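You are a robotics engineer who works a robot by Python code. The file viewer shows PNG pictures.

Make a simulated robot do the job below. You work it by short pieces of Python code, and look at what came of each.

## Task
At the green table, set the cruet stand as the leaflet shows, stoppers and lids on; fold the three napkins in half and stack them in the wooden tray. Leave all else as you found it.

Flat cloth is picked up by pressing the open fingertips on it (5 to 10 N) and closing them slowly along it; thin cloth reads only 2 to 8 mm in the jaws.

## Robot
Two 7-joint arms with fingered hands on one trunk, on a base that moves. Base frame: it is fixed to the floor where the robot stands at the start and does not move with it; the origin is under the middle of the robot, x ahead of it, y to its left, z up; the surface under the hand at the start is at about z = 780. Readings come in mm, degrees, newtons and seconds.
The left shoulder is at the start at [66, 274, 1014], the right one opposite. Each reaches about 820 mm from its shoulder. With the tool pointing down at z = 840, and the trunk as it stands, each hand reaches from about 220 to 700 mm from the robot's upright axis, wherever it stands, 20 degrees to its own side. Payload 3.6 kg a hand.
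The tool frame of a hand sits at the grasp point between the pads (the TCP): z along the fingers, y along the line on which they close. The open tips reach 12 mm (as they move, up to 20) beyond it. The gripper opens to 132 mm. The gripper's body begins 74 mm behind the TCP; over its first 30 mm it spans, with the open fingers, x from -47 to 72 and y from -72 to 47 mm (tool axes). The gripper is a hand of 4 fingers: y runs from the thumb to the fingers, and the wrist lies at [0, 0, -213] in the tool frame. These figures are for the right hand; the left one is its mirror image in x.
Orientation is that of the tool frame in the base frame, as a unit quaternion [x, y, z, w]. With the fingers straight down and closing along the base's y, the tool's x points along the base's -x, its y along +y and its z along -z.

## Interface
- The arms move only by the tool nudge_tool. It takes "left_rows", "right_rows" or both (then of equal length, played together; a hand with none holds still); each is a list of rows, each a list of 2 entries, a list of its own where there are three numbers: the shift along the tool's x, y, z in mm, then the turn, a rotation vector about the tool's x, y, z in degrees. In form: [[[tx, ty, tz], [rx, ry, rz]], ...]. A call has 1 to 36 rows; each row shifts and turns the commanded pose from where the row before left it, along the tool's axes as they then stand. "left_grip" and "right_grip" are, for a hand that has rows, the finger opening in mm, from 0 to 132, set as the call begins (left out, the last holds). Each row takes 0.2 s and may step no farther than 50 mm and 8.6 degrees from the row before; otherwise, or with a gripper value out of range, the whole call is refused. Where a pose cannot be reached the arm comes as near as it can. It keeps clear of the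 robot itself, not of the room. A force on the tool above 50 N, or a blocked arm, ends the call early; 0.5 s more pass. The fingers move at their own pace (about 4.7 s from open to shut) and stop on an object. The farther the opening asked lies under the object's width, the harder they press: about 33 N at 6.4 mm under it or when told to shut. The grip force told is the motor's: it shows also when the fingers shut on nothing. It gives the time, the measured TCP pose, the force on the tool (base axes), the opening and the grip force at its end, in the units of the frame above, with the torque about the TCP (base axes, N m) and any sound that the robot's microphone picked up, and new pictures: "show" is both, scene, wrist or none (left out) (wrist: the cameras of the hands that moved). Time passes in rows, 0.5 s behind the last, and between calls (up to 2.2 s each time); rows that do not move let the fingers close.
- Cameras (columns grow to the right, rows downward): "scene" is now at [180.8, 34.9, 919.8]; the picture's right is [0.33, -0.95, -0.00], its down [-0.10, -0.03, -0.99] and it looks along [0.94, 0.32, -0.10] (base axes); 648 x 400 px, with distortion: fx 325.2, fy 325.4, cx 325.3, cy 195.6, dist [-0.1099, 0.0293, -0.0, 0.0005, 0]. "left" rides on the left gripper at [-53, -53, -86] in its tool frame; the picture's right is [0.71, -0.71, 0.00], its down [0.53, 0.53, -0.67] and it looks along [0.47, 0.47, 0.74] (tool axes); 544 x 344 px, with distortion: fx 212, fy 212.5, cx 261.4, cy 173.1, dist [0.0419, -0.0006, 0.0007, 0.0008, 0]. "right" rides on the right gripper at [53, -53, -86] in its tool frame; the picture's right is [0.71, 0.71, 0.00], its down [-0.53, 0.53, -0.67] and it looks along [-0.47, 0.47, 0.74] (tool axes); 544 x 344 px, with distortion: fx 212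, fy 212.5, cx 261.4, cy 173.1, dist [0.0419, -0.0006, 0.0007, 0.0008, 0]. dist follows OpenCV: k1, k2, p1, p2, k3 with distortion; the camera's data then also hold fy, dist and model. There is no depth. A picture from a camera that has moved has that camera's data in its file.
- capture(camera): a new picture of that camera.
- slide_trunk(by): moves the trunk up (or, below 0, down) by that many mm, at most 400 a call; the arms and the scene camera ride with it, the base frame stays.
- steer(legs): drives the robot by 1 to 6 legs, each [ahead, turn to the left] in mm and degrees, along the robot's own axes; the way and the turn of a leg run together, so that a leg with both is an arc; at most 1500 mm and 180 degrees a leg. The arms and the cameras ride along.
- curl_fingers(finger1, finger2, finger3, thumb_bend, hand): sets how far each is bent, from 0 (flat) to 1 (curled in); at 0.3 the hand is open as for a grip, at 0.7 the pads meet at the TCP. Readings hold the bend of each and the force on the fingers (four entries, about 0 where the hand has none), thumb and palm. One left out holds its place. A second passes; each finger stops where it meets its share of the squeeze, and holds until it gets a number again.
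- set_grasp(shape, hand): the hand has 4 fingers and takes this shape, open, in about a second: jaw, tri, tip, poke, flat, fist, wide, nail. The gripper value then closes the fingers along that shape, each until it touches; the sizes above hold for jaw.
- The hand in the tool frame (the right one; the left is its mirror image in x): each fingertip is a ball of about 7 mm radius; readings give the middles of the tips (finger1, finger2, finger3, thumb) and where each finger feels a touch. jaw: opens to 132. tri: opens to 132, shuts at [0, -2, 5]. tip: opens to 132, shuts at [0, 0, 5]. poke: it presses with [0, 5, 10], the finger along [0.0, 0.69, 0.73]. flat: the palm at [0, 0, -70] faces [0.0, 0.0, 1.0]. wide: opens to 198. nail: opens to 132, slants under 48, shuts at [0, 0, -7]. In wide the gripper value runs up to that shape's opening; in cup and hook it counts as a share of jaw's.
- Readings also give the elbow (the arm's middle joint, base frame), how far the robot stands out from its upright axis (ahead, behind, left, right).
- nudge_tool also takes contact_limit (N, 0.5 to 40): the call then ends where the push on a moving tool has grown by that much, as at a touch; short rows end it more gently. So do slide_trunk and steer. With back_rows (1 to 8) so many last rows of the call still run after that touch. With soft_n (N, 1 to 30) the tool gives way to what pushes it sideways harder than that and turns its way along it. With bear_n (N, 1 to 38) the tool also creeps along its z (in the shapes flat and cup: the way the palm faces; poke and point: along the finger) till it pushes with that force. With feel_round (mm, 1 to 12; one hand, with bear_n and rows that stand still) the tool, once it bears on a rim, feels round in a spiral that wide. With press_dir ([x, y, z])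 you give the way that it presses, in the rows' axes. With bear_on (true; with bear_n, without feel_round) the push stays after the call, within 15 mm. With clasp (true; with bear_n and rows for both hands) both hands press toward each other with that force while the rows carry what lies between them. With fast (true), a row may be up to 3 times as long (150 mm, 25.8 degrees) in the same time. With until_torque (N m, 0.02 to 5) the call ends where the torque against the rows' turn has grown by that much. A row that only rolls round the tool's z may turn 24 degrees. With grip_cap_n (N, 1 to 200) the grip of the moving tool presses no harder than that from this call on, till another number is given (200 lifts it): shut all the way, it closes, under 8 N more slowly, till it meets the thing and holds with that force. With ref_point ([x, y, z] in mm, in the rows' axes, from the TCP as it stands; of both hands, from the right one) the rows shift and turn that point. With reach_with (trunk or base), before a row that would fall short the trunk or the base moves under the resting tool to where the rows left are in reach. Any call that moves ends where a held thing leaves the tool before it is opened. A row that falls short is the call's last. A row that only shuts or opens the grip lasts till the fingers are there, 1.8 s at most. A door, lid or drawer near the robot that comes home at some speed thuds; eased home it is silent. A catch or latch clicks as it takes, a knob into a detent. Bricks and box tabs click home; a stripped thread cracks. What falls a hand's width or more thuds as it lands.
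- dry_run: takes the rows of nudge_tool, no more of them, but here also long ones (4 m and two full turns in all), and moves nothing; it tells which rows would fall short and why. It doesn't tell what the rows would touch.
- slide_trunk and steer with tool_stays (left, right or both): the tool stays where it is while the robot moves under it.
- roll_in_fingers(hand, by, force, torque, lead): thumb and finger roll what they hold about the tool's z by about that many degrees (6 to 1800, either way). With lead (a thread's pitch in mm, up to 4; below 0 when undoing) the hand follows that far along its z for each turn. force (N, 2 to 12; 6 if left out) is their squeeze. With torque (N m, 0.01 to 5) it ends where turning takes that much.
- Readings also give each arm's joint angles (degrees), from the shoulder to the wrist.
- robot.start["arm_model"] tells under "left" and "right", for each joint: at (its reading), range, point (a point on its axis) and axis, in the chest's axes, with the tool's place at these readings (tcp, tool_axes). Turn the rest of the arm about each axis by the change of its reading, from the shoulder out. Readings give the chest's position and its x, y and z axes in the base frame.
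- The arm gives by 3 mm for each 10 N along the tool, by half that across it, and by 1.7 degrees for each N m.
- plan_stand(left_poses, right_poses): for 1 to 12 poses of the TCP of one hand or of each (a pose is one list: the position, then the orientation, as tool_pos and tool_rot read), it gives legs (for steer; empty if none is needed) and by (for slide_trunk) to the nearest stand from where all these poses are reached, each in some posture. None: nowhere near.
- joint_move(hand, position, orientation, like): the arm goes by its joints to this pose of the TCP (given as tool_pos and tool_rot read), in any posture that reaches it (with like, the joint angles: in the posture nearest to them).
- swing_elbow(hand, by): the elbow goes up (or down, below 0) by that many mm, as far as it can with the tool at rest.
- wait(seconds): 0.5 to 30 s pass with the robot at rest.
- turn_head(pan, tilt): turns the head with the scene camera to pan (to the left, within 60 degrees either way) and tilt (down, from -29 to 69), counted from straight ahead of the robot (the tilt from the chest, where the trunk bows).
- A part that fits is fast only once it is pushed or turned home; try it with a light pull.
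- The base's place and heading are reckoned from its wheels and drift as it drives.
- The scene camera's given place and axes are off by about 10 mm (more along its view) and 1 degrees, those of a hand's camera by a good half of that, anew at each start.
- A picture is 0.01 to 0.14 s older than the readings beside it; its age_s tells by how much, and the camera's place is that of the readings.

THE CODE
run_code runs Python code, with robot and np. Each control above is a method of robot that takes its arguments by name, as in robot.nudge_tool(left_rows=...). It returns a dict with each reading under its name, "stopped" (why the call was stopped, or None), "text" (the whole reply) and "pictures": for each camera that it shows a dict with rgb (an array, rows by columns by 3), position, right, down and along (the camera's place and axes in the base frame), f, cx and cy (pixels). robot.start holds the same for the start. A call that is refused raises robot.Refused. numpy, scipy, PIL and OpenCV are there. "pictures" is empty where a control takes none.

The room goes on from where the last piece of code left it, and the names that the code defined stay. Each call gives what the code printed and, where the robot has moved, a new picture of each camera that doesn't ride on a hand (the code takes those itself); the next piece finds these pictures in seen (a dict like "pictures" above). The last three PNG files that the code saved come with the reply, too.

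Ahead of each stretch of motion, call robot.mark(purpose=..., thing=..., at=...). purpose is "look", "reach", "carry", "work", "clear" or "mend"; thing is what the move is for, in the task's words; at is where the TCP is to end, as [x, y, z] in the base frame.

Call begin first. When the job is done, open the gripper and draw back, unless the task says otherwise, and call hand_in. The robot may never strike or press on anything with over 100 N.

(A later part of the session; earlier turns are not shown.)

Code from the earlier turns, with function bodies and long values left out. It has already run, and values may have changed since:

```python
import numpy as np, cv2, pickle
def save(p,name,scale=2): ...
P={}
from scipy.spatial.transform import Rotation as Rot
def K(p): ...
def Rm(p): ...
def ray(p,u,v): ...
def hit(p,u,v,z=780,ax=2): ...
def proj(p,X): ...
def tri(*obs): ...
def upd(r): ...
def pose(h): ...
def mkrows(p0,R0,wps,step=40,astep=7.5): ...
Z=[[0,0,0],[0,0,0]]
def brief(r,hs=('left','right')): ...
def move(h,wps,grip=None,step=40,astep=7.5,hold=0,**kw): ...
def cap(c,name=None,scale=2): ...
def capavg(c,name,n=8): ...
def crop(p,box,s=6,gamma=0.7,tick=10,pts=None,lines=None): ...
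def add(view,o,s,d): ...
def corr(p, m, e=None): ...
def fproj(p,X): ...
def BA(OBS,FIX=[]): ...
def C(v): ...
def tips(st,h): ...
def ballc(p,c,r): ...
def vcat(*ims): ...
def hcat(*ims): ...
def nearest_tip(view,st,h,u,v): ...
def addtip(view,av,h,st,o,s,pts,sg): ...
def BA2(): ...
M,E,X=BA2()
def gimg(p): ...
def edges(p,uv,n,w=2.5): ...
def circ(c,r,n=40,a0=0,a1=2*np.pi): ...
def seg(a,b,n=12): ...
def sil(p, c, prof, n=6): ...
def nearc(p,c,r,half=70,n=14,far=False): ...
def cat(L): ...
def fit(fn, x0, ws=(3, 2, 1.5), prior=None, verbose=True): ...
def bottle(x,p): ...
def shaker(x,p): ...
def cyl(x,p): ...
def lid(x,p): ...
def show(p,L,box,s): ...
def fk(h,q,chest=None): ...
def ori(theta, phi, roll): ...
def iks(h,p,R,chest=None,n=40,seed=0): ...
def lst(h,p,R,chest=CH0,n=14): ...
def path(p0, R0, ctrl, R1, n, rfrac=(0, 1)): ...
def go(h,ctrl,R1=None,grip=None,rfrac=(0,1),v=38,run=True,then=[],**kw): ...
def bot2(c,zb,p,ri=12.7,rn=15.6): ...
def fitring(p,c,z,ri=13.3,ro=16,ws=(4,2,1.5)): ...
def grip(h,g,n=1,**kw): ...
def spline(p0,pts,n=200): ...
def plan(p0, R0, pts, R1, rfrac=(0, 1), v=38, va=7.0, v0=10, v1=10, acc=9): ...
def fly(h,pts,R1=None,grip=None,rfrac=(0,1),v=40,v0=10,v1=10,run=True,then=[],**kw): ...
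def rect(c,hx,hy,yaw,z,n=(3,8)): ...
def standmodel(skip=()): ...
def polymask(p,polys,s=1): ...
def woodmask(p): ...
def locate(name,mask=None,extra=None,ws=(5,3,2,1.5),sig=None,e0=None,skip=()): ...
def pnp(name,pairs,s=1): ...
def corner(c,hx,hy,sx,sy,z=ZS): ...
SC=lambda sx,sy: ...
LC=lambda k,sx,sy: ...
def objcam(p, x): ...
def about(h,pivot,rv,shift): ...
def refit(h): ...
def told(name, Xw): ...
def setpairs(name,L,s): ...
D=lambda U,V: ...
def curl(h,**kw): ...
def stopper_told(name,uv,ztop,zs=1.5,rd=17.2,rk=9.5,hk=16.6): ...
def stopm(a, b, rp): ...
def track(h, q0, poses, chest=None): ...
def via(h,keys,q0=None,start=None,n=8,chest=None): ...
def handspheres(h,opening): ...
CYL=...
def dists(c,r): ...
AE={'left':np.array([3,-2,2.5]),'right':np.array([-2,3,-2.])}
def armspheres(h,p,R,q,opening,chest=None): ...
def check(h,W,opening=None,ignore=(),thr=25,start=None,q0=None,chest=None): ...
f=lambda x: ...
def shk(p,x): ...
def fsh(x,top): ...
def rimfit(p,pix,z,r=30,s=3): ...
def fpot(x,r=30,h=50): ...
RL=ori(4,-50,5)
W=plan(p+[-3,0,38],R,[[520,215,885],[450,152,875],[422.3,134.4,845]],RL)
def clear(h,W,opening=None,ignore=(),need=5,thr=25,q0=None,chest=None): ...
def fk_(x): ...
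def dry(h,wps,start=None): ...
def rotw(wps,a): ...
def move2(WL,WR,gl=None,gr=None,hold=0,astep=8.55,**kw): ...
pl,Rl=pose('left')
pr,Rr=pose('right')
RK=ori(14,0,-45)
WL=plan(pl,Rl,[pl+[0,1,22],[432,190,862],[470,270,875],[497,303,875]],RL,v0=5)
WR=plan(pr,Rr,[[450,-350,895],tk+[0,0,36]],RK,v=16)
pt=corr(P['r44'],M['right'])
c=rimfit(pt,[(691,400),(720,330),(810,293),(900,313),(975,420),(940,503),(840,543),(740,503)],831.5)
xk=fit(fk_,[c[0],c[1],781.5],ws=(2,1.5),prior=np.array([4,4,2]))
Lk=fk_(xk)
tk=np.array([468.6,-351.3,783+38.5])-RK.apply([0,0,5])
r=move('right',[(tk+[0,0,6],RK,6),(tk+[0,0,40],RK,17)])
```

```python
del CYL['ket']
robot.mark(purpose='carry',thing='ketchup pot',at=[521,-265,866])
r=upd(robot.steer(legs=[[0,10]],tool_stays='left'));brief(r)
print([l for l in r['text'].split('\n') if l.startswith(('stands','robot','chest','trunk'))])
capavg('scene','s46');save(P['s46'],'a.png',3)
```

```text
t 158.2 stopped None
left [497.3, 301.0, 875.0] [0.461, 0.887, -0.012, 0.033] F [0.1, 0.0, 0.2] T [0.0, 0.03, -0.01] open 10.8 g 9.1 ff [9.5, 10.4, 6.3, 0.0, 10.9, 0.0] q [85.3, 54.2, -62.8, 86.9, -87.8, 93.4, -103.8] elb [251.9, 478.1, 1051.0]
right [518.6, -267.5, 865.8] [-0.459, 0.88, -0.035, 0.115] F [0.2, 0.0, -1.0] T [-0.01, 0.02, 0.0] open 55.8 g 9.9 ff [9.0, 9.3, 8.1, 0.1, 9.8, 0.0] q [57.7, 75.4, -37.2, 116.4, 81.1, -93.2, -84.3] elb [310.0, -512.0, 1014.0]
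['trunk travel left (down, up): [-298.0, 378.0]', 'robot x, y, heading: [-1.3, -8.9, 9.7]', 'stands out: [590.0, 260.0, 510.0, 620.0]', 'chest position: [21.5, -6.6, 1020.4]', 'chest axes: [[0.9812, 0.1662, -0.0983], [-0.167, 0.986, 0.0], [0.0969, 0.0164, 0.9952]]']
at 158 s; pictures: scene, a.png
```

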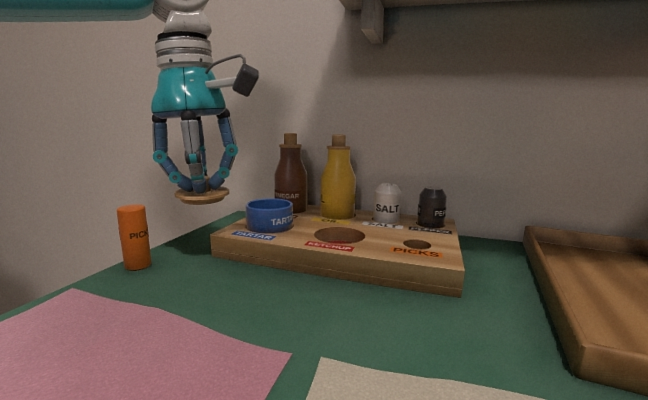

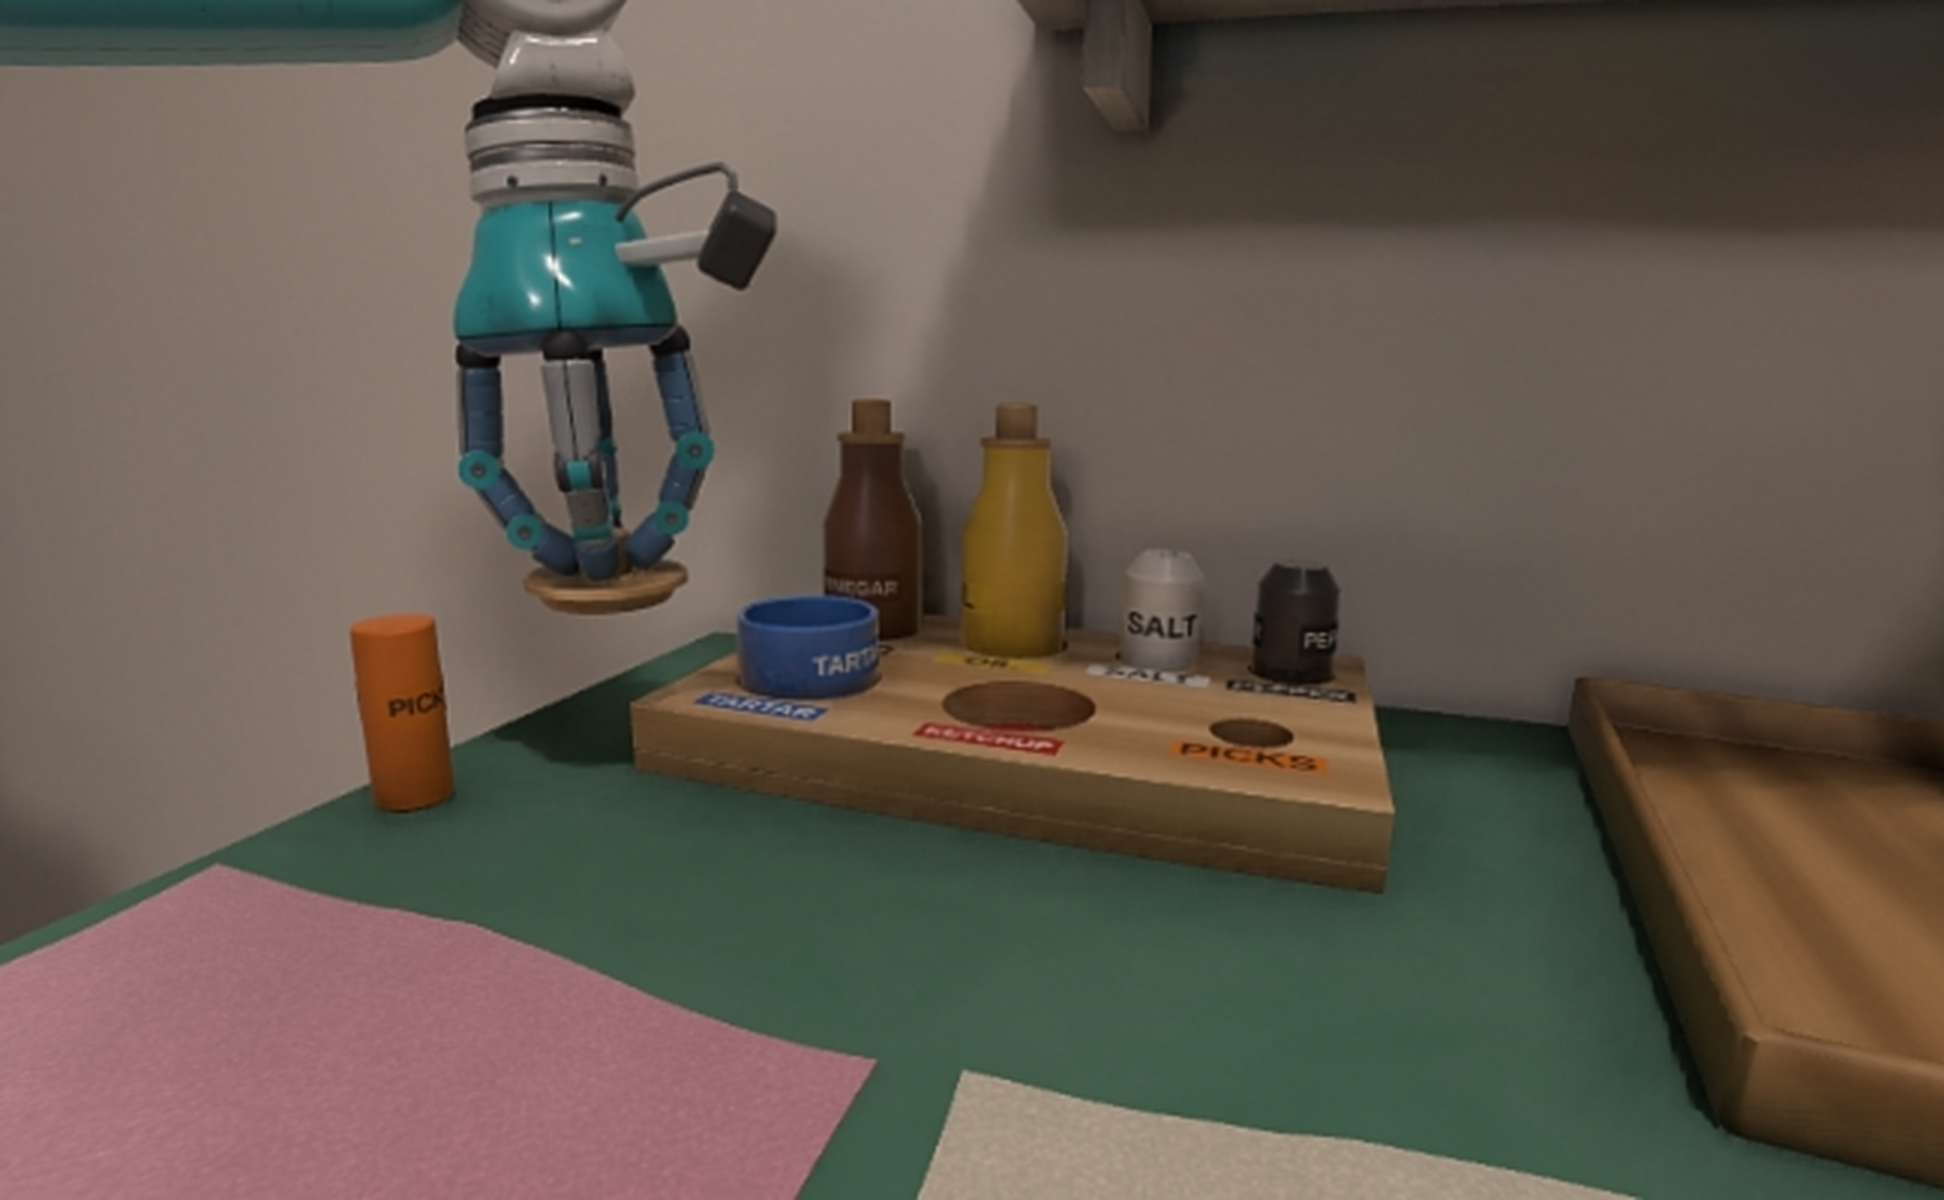

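```python
SM5=[[(815,380),(930,380),(925,645),(885,650),(885,700),(730,700),(730,590),(815,590)],[(955,390),(1072,390),(1072,652),(955,652)],[(1115,540),(1345,540),(1345,680),(1115,665)]]
e0=setpairs('s46',[(SC(-1,1),(631,704)),(SC(-1,-1),(1393,811)),(SC(1,-1),(1363,657))],3)
hs=locate('s46',polymask(P['s46'],SM5,3),e0=e0,ws=(3,2,1.5),sig=np.array([3,3,.7,.15,.15,.6]),skip=('hV',));hs.pop('mask')
show(hs,[hs['model_pts']],(195,170,480,305),5).save('a.png')
pt=corr(P['r45'],M['right']);gimg(pt);s=P['r45']['state'];tp0=np.array(s['right_tool_pos'])
def fk2(x):
    a=objcam(pt,x);return [(a,*cat([nearc(a,[0,0,50],27,170,40),nearc(a,[0,0,50],30,90,24,far=True),nearc(a,[0,0,0],30,35,16)]))]
x=fit(fk2,[468.6,-350.6,822,0,0],ws=(6,4,2,1.5),prior=np.array([4,4,3,4,4]))
Lk=fk2(x);show(Lk[0][0],[Lk[0][1]],(195,75,340,230),6).save('b.png')
```

```text
pnp [-2.17 -0.2  -0.09  0.09 -0.06  0.16] [-0.07 -0.09  0.21  0.24 -0.26 -0.23]
fit [ 0.07  1.13 -0.39 -0.03 -0.02  0.03] n 315 med 0.19
fit [ 469.83 -349.28  822.44    1.47   -1.22] n 79 med 0.26
at 158 s; pictures: a.png, b.png
```

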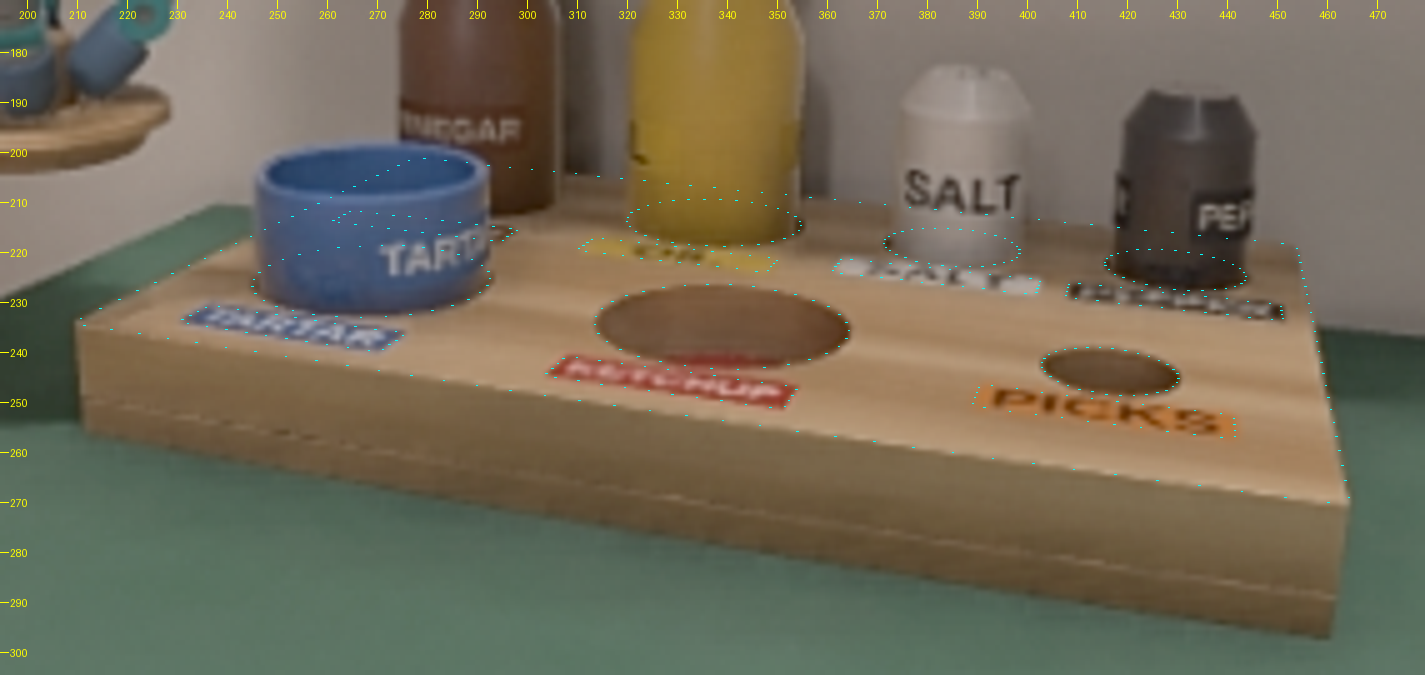

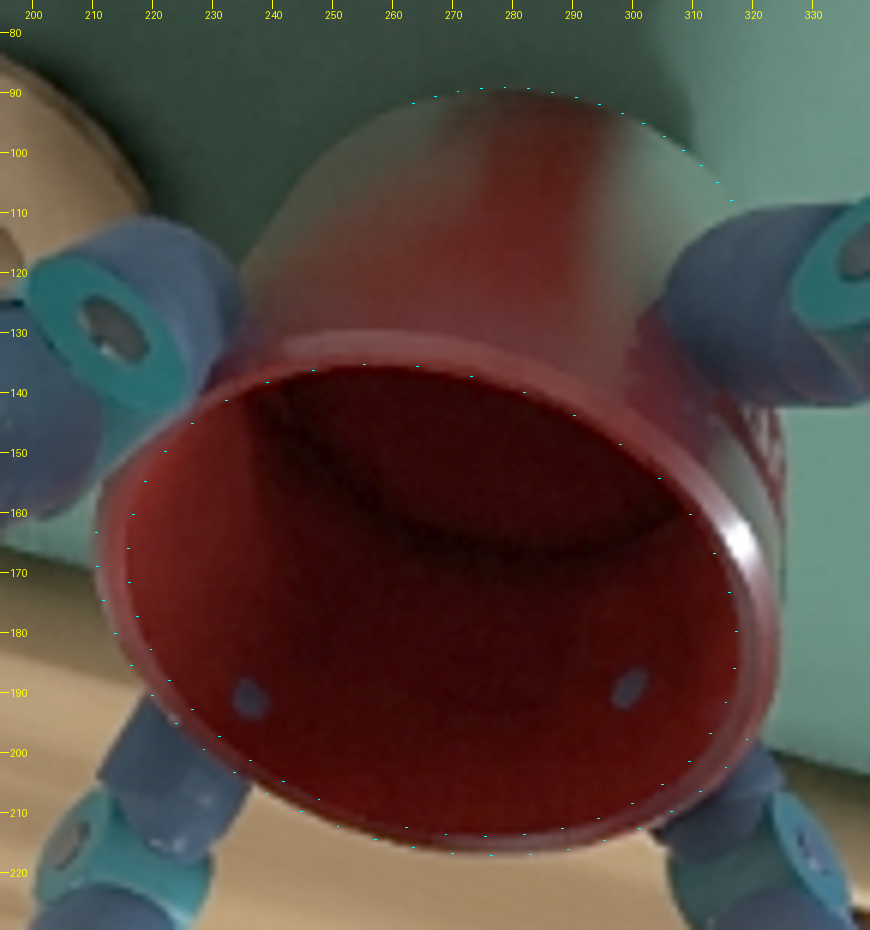

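```python
s=P['r45']['state'];R45=Rot.from_quat(s['right_tool_rot']);fo=R45.inv().apply(x[:3]-tp0)
RQ=ori(13,25,-45);tq=np.array([565.4,141.2,822])-RQ.apply(fo);print(tq)
pts=[[515,-100,867],[528,60,867],tq]
W=fly('right',pts,RQ,run=False);clear('right',W,58,need=6)
robot.mark(purpose='carry',thing='ketchup pot',at=list(tq))
r=fly('right',pts,RQ,v1=6)
capavg('right','r47');capavg('scene','s47');save(P['r47'],'a.png',3);crop(P['s47'],(280,150,410,270),8).save('b.png')
```

```text
[564.2  139.56 865.61]
14 every row is in reach
right fingertips at the last pose, as now bent (base frame): [[554.0, 107.0, 855.0], [533.0, 152.0, 855.0], [577.0, 172.0, 866.0], [597.0, 128.0, 866.0]]
14 rows; ikerr 0.0 q [ 96.   7. -57.  49.  68. -90. -92.] {'shelf': (4.6, 'wrist', 10)}
Traceback (most recent call last):
  File "code101", line 4, in <module>
    W=fly('right',pts,RQ,run=False);clear('right',W,58,need=6)
                                    ~~~~~^^^^^^^^^^^^^^^^^^^^^
  File "code90", line 15, in clear
    assert min(v[0] for v in best.values())>=need and err<2,'too close'
           ^^^^^^^^^^^^^^^^^^^^^^^^^^^^^^^^^^^^^^^^^^^^^^^^
AssertionError: too close
at 158 s; pictures: scene
```

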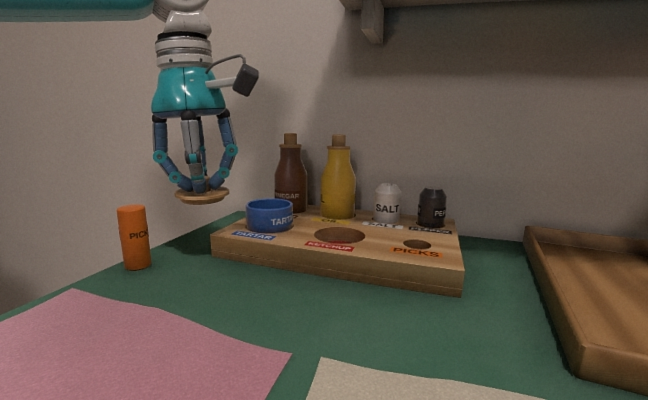

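```python
RQ=ori(14,25,-45);tq=np.array([565.4,141.2,819.5])-RQ.apply(fo);print(tq)
pts=[[500,-100,866],[516,60,864],tq]
p,R=pose('right');W=plan(p,R,pts,RQ);clear('right',W,58,need=6)
robot.mark(purpose='carry',thing='ketchup pot',at=list(tq))
r=fly('right',pts,RQ,v1=6)
capavg('right','r47');capavg('scene','s47');save(P['r47'],'a.png',3);crop(P['s47'],(280,150,410,270),8).save('b.png')
```

```text
[563.51 139.24 863.07]
14 rows; ikerr 0.0 q [ 95.   8. -58.  52.  68. -90. -91.] {'shelf': (8.7, 'wrist', 11)}
t 161.5 stopped None
right [563.7, 139.3, 862.8] [-0.569, 0.813, -0.022, 0.121] F [0.1, -0.5, -0.8] T [0.05, 0.0, 0.01] open 55.8 g 10.6 ff [8.9, 9.3, 8.3, 0.0, 9.8, 0.0] q [95.7, 8.9, -59.7, 52.4, 69.6, -89.0, -90.3] elb [393.1, -141.9, 1032.0]
["right joints allow a turn about the tool's z of: [270.0, -80.0]"]
at 162 s; pictures: scene, a.png, b.png
```

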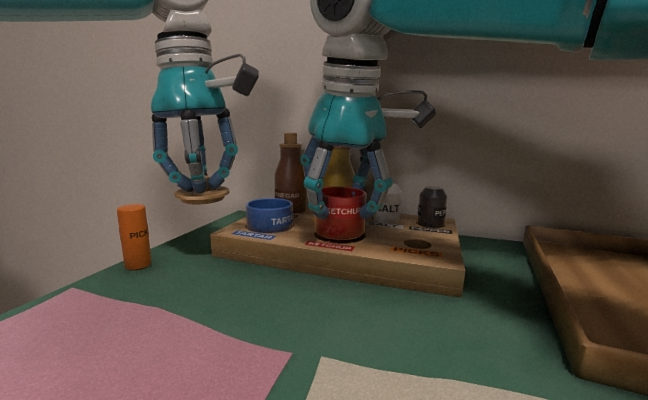

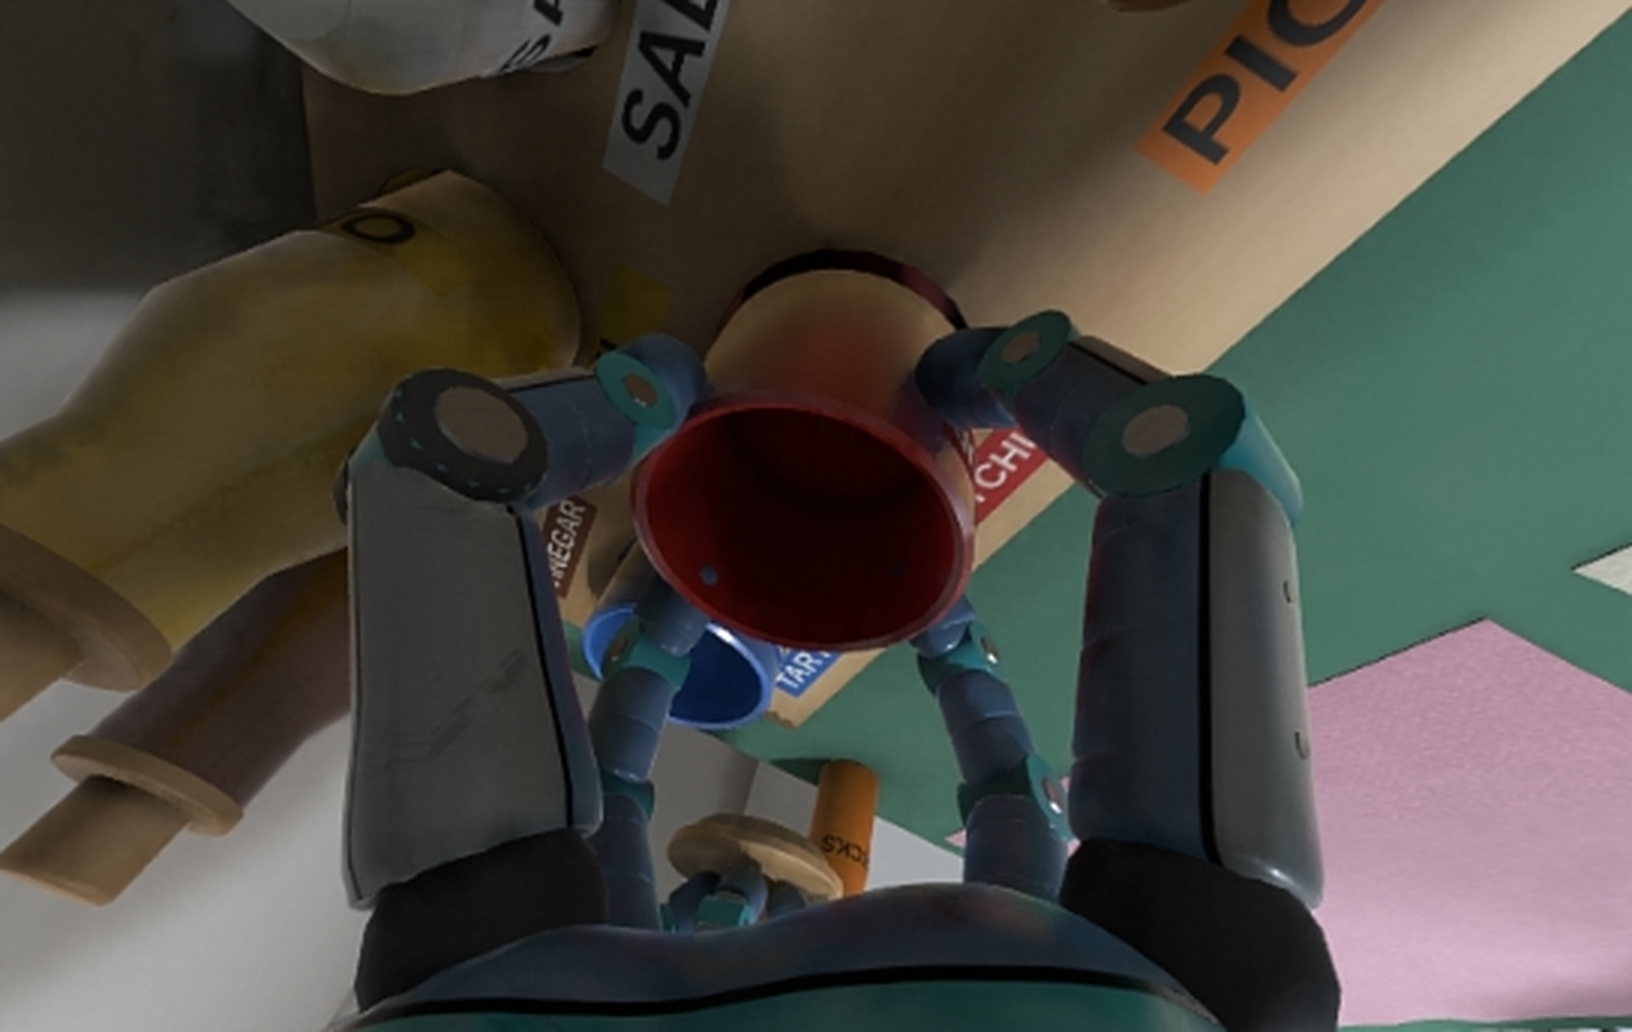

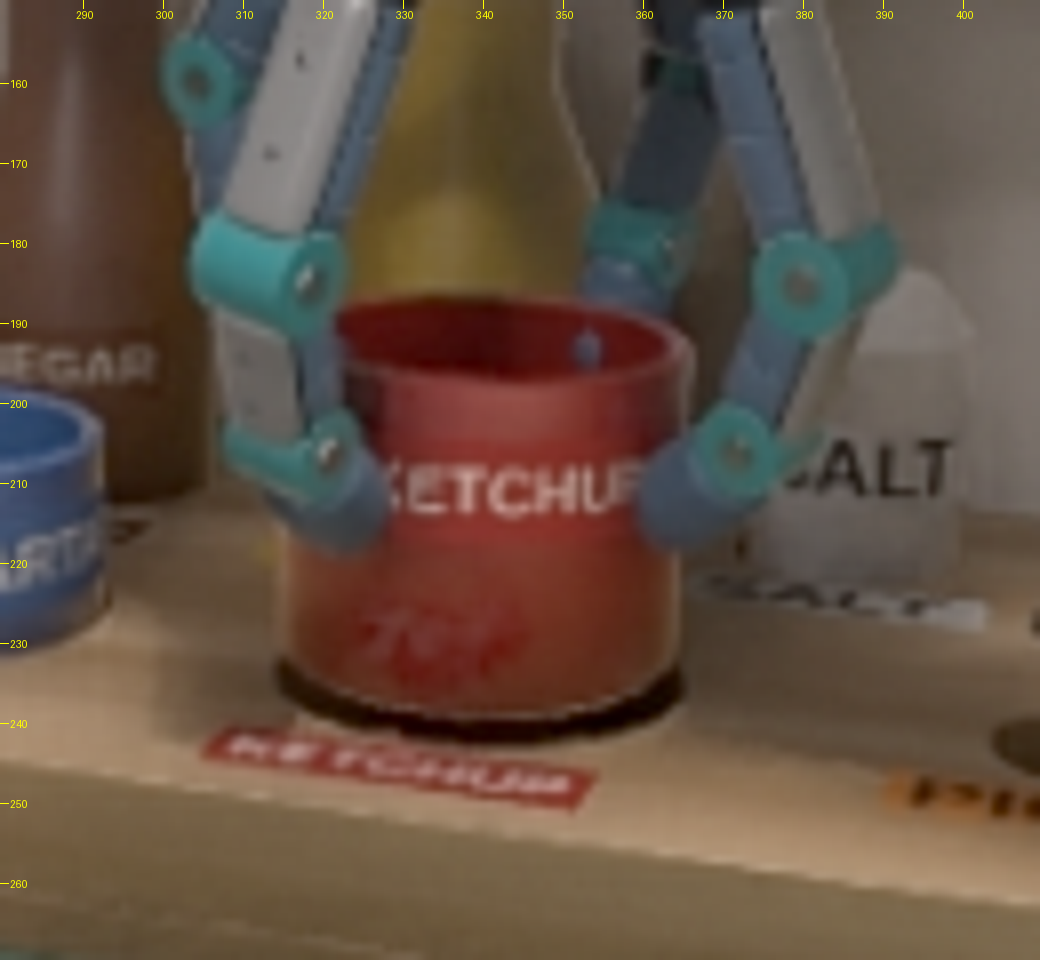

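```python
e0=setpairs('r47',[(LC('S',1,1),(602,167)),(LC('S',-1,1),(668,206)),(LC('I',1,1),(1136,151)),(LC('I',-1,1),(1207,195)),(SC(-1,1),(796,727))],3)
hl=locate('r47',polymask(P['r47'],[[(0,400),(440,165),(600,320),(720,320),(730,300),(960,300),(1060,300),(1250,370),(1330,480),(1330,1032),(0,1032)],[(230,0),(620,0),(600,70),(400,100)]],3),e0=e0,ws=(3,2,1.5));hl.pop('mask')
hs=locate('s47',polymask(P['s47'],SM5+[[(900,400),(1180,400),(1100,690),(940,690)]],3),e0=E['s46'],ws=(2,1.5),sig=np.array([2,2,.7,.15,.15,.3]),skip=('hV',));hs.pop('mask')
x=fit(fpot,[561.4,143.9,815,0,0],ws=(4,3,2,1.5),prior=np.array([4,4,4,3,3]))
L=fpot(x)
hcat(show(L[0][0],[L[0][1]],(195,70,340,230),5),show(L[1][0],[L[1][1]],(295,170,385,255),8)).save('a.png')
show(hl,[hl['model_pts']],(0,0,544,344),3).save('b.png')
```

```text
pnp [-2.69  1.65 -5.34  0.66  0.3   0.2 ] [ 1.44  0.54 -1.   -0.37  0.97 -0.22 -1.17 -0.33 -0.36  0.89]
fit [-1.96  2.85 -4.25  0.07  0.51  0.16] n 58 med 0.11
fit [-0.1   1.14 -0.09 -0.06  0.01  0.04] n 251 med 0.22
fit [562.53 143.77 815.16   1.58  -0.72] n 117 med 0.27
at 162 s; pictures: a.png, b.png
```

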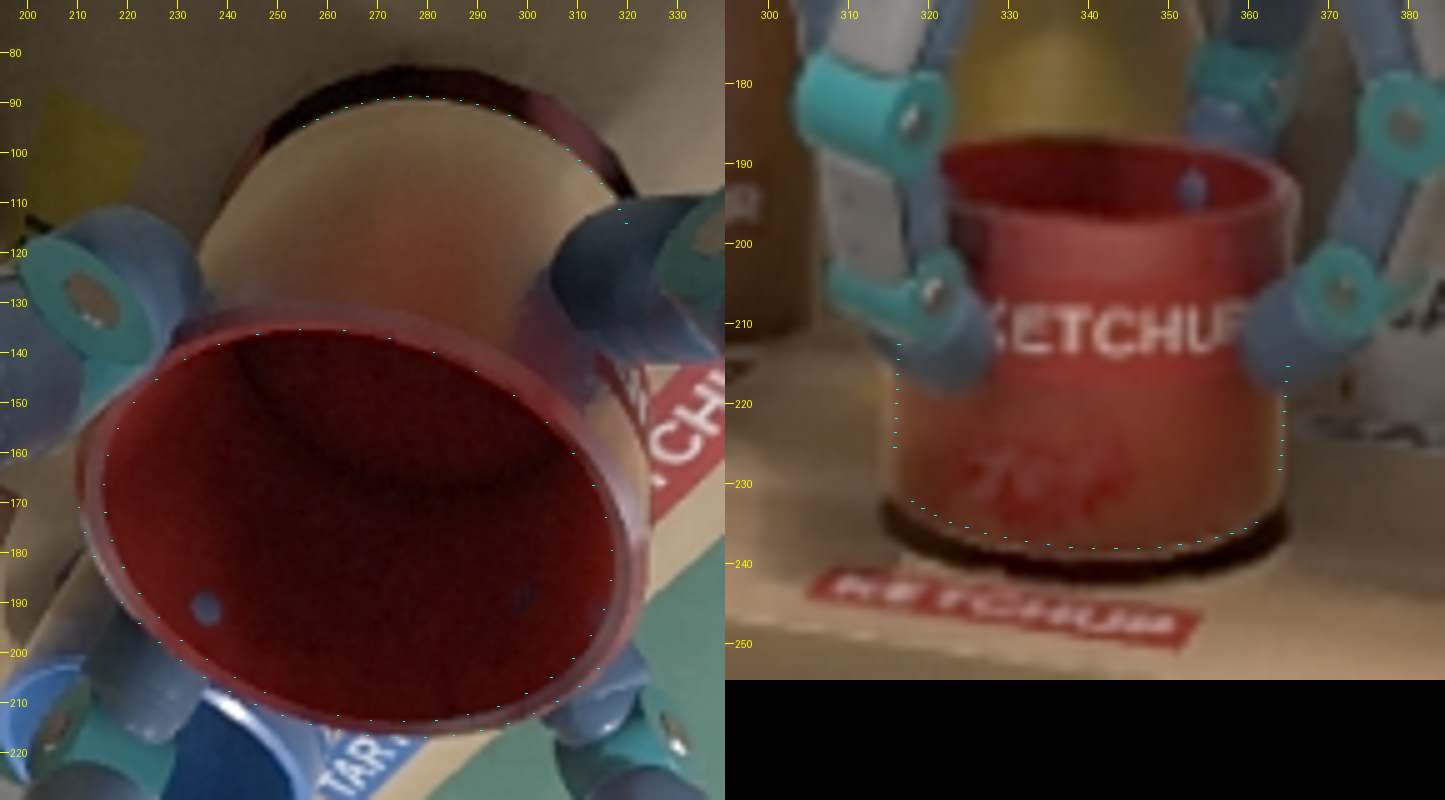

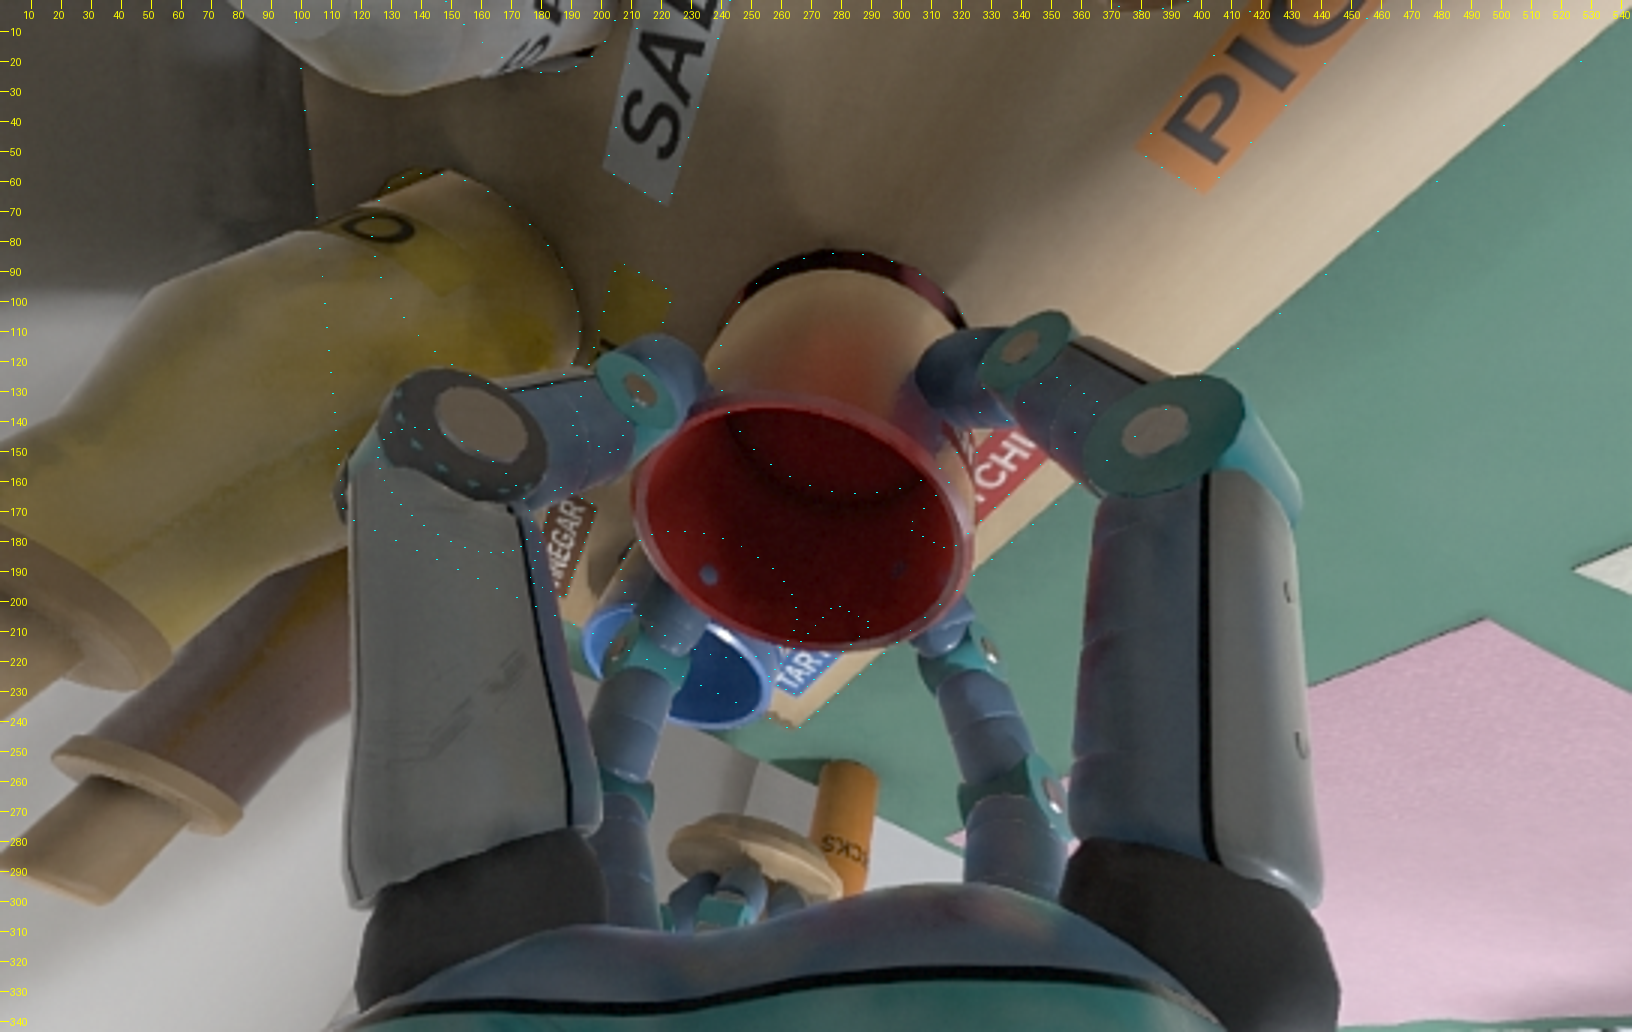

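```python
p,R=pose('right');piv=p+R.apply(fo)
p1,R1=about('right',piv,[-1.3,.6,0],[-.9,.2,-3])
robot.mark(purpose='carry',thing='ketchup pot',at=list(p1-[0,0,23]))
r=move('right',[(p1,R1,5),(p1-[0,0,27],R1,4.5)],contact_limit=5)
print(p1[2]+3-r['right_tool_pos'][2])
capavg('scene','s48',4);crop(P['s48'],(230,150,410,270),7).save('a.png')
```

```text
t 163.6 stopped stopped in row 7 (right hand): the force on the tool changed by as much as was asked; the commanded pose now lies on the row's line, as far along as the tool got
right [564.1, 140.4, 838.7] [-0.571, 0.813, -0.03, 0.111] F [0.7, -0.5, 0.3] T [0.06, 0.06, 0.02] open 56.1 g 9.6 ff [9.2, 9.8, 8.2, 0.0, 9.6, 0.1] q [94.4, 6.9, -60.9, 49.6, 68.5, -87.9, -91.3] elb [389.0, -135.0, 1021.0]
["right joints allow a turn about the tool's z of: [270.0, -80.0]", "stopped in row 7 (right hand): the force on the tool changed by as much as was asked; the commanded pose now lies on the row's line, as far along as the tool got"]
24.15162920581338
at 164 s; pictures: scene, a.png
```

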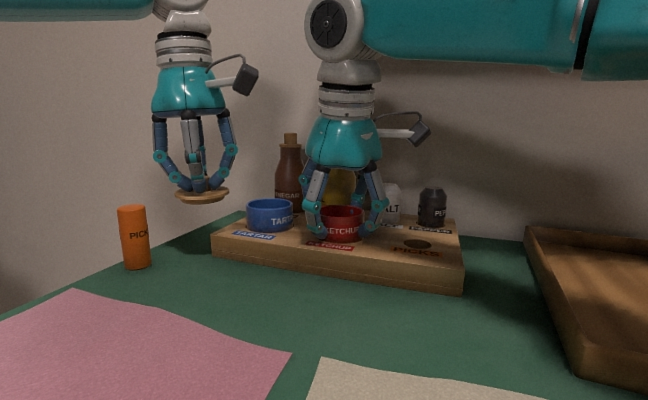

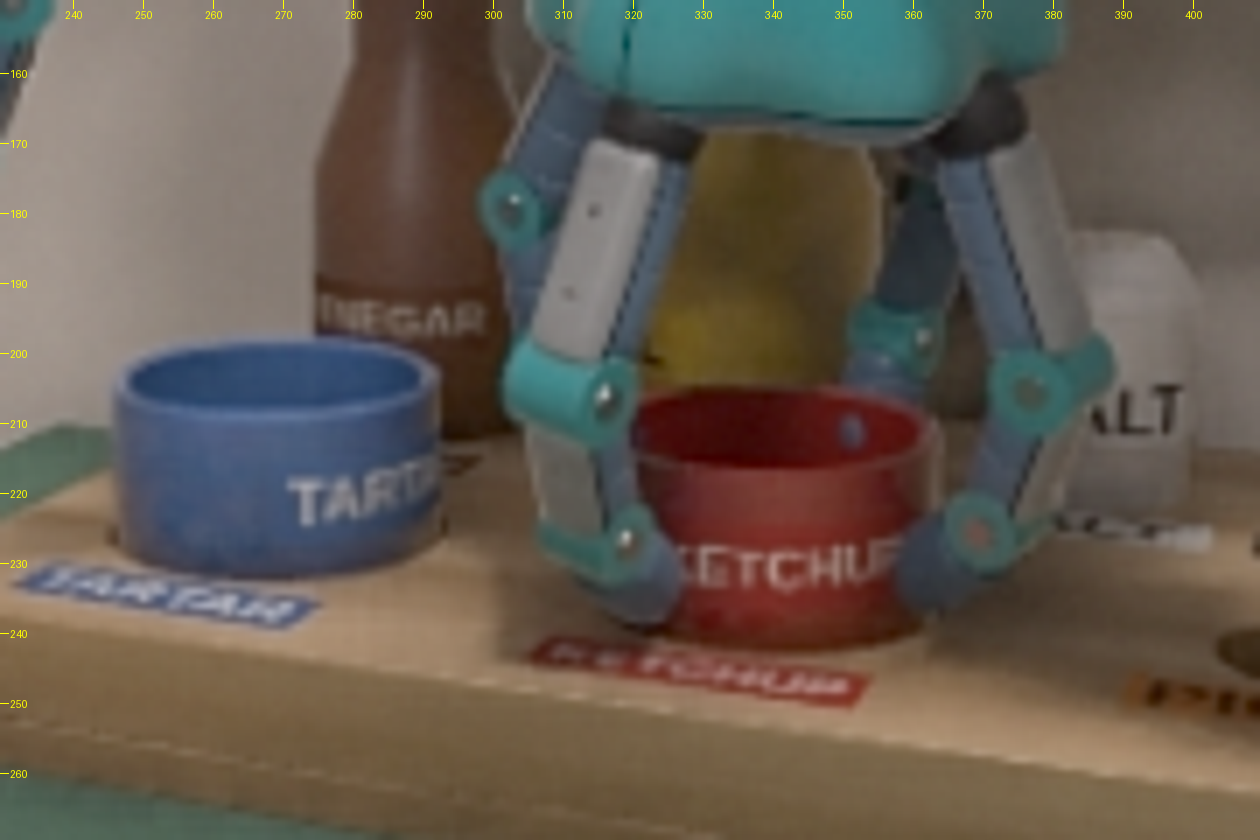

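```python
capavg('scene','s48',8)
def wr(name,h):
    s=P[name]['state'];R=Rot.from_quat(s[h+'_tool_rot']);w=np.array(s[h+'_tool_pos'])+R.apply([0,0,-213])+AE[h]
    ax=np.cross(w-np.array(s[h+'_elbow']),R.apply([0,0,1]));ax/=np.linalg.norm(ax);return w,ax,R
ims=[]
for nm,h in(('s48','right'),('s43','left'),('s40','left')):
    c=corr(P[nm],M['scene']);w,ax,R=wr(nm,h);u=np.cross(ax,[0,0,1]);u/=np.linalg.norm(u);v=np.cross(ax,u);t=np.linspace(0,6.3,40)
    Ls=[fproj(c,w+ax*a+rr*(np.outer(np.cos(t),u)+np.outer(np.sin(t),v))) for a,rr in((-42,22),(42,22),(0,35))]
    uc=fproj(c,w)[0];print(nm,w.round(0),ax.round(2),uc)
    ims.append(crop(P[nm],(int(uc[0])-70,0,int(uc[0])+70,110),4,lines=Ls,gamma=.6))
hcat(*ims).save('a.png')
print(list(P.keys()))
```

```text
s48 [ 516.  127. 1044.] [-0.88  0.44 -0.16] [348.63  21.88]
s43 [ 416.  144. 1017.] [0.96 0.27 0.03] [198.56  18.2 ]
s40 [ 529.  246. 1074.] [0.7  0.71 0.09] [164.85   0.81]
['scene', 'left', 'right', 's1', 's2', 'left2', 'right2', 's3', 's4', 's5', 'r5', 'l5', 's6', 'r7', 'r8', 'r9', 'r10', 's10', 'r11', 's11', 's12', 'l13', 's13', 'l14', 's14', 'l15', 's15', 'l16', 's16', 'l17', 's17', 'l18', 's18', 'l19', 's19', 'l19b', 'l20', 's20', 'l21', 's21', 'l22', 's22', 'l23', 's23', 'l24', 's24', 'l25', 's25', 'l26', 's26', 'l27', 's27', 'l28', 's28', 'l29', 's29', 'l30', 's30', 'l31', 's31', 'l32', 's32', 'l33', 's33', 'l34', 's34', 'l35', 's35', 'l36', 's36', 'l37', 's37', 'l38', 's38', 'l39', 's39', 'l40', 's40', 's41', 'l42', 'l43', 's43', 'r43', 'r44', 'r45', 's46', 'r47', 's47', 's48']
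at 164 s; pictures: a.png
```

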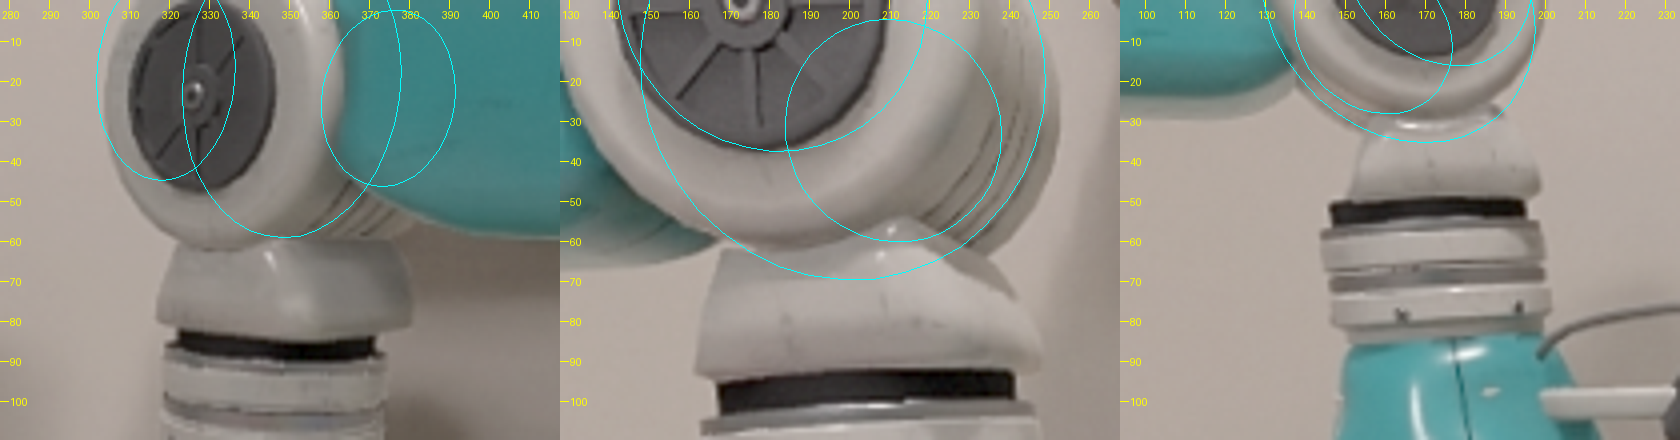

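```python
CYL['ket']=(561.4,143.9,30,840)
capavg('left','l48');save(P['l48'],'a.png',3);crop(P['s48'],(160,160,305,240),10).save('b.png')
```

```text
at 164 s; pictures: a.png, b.png
```

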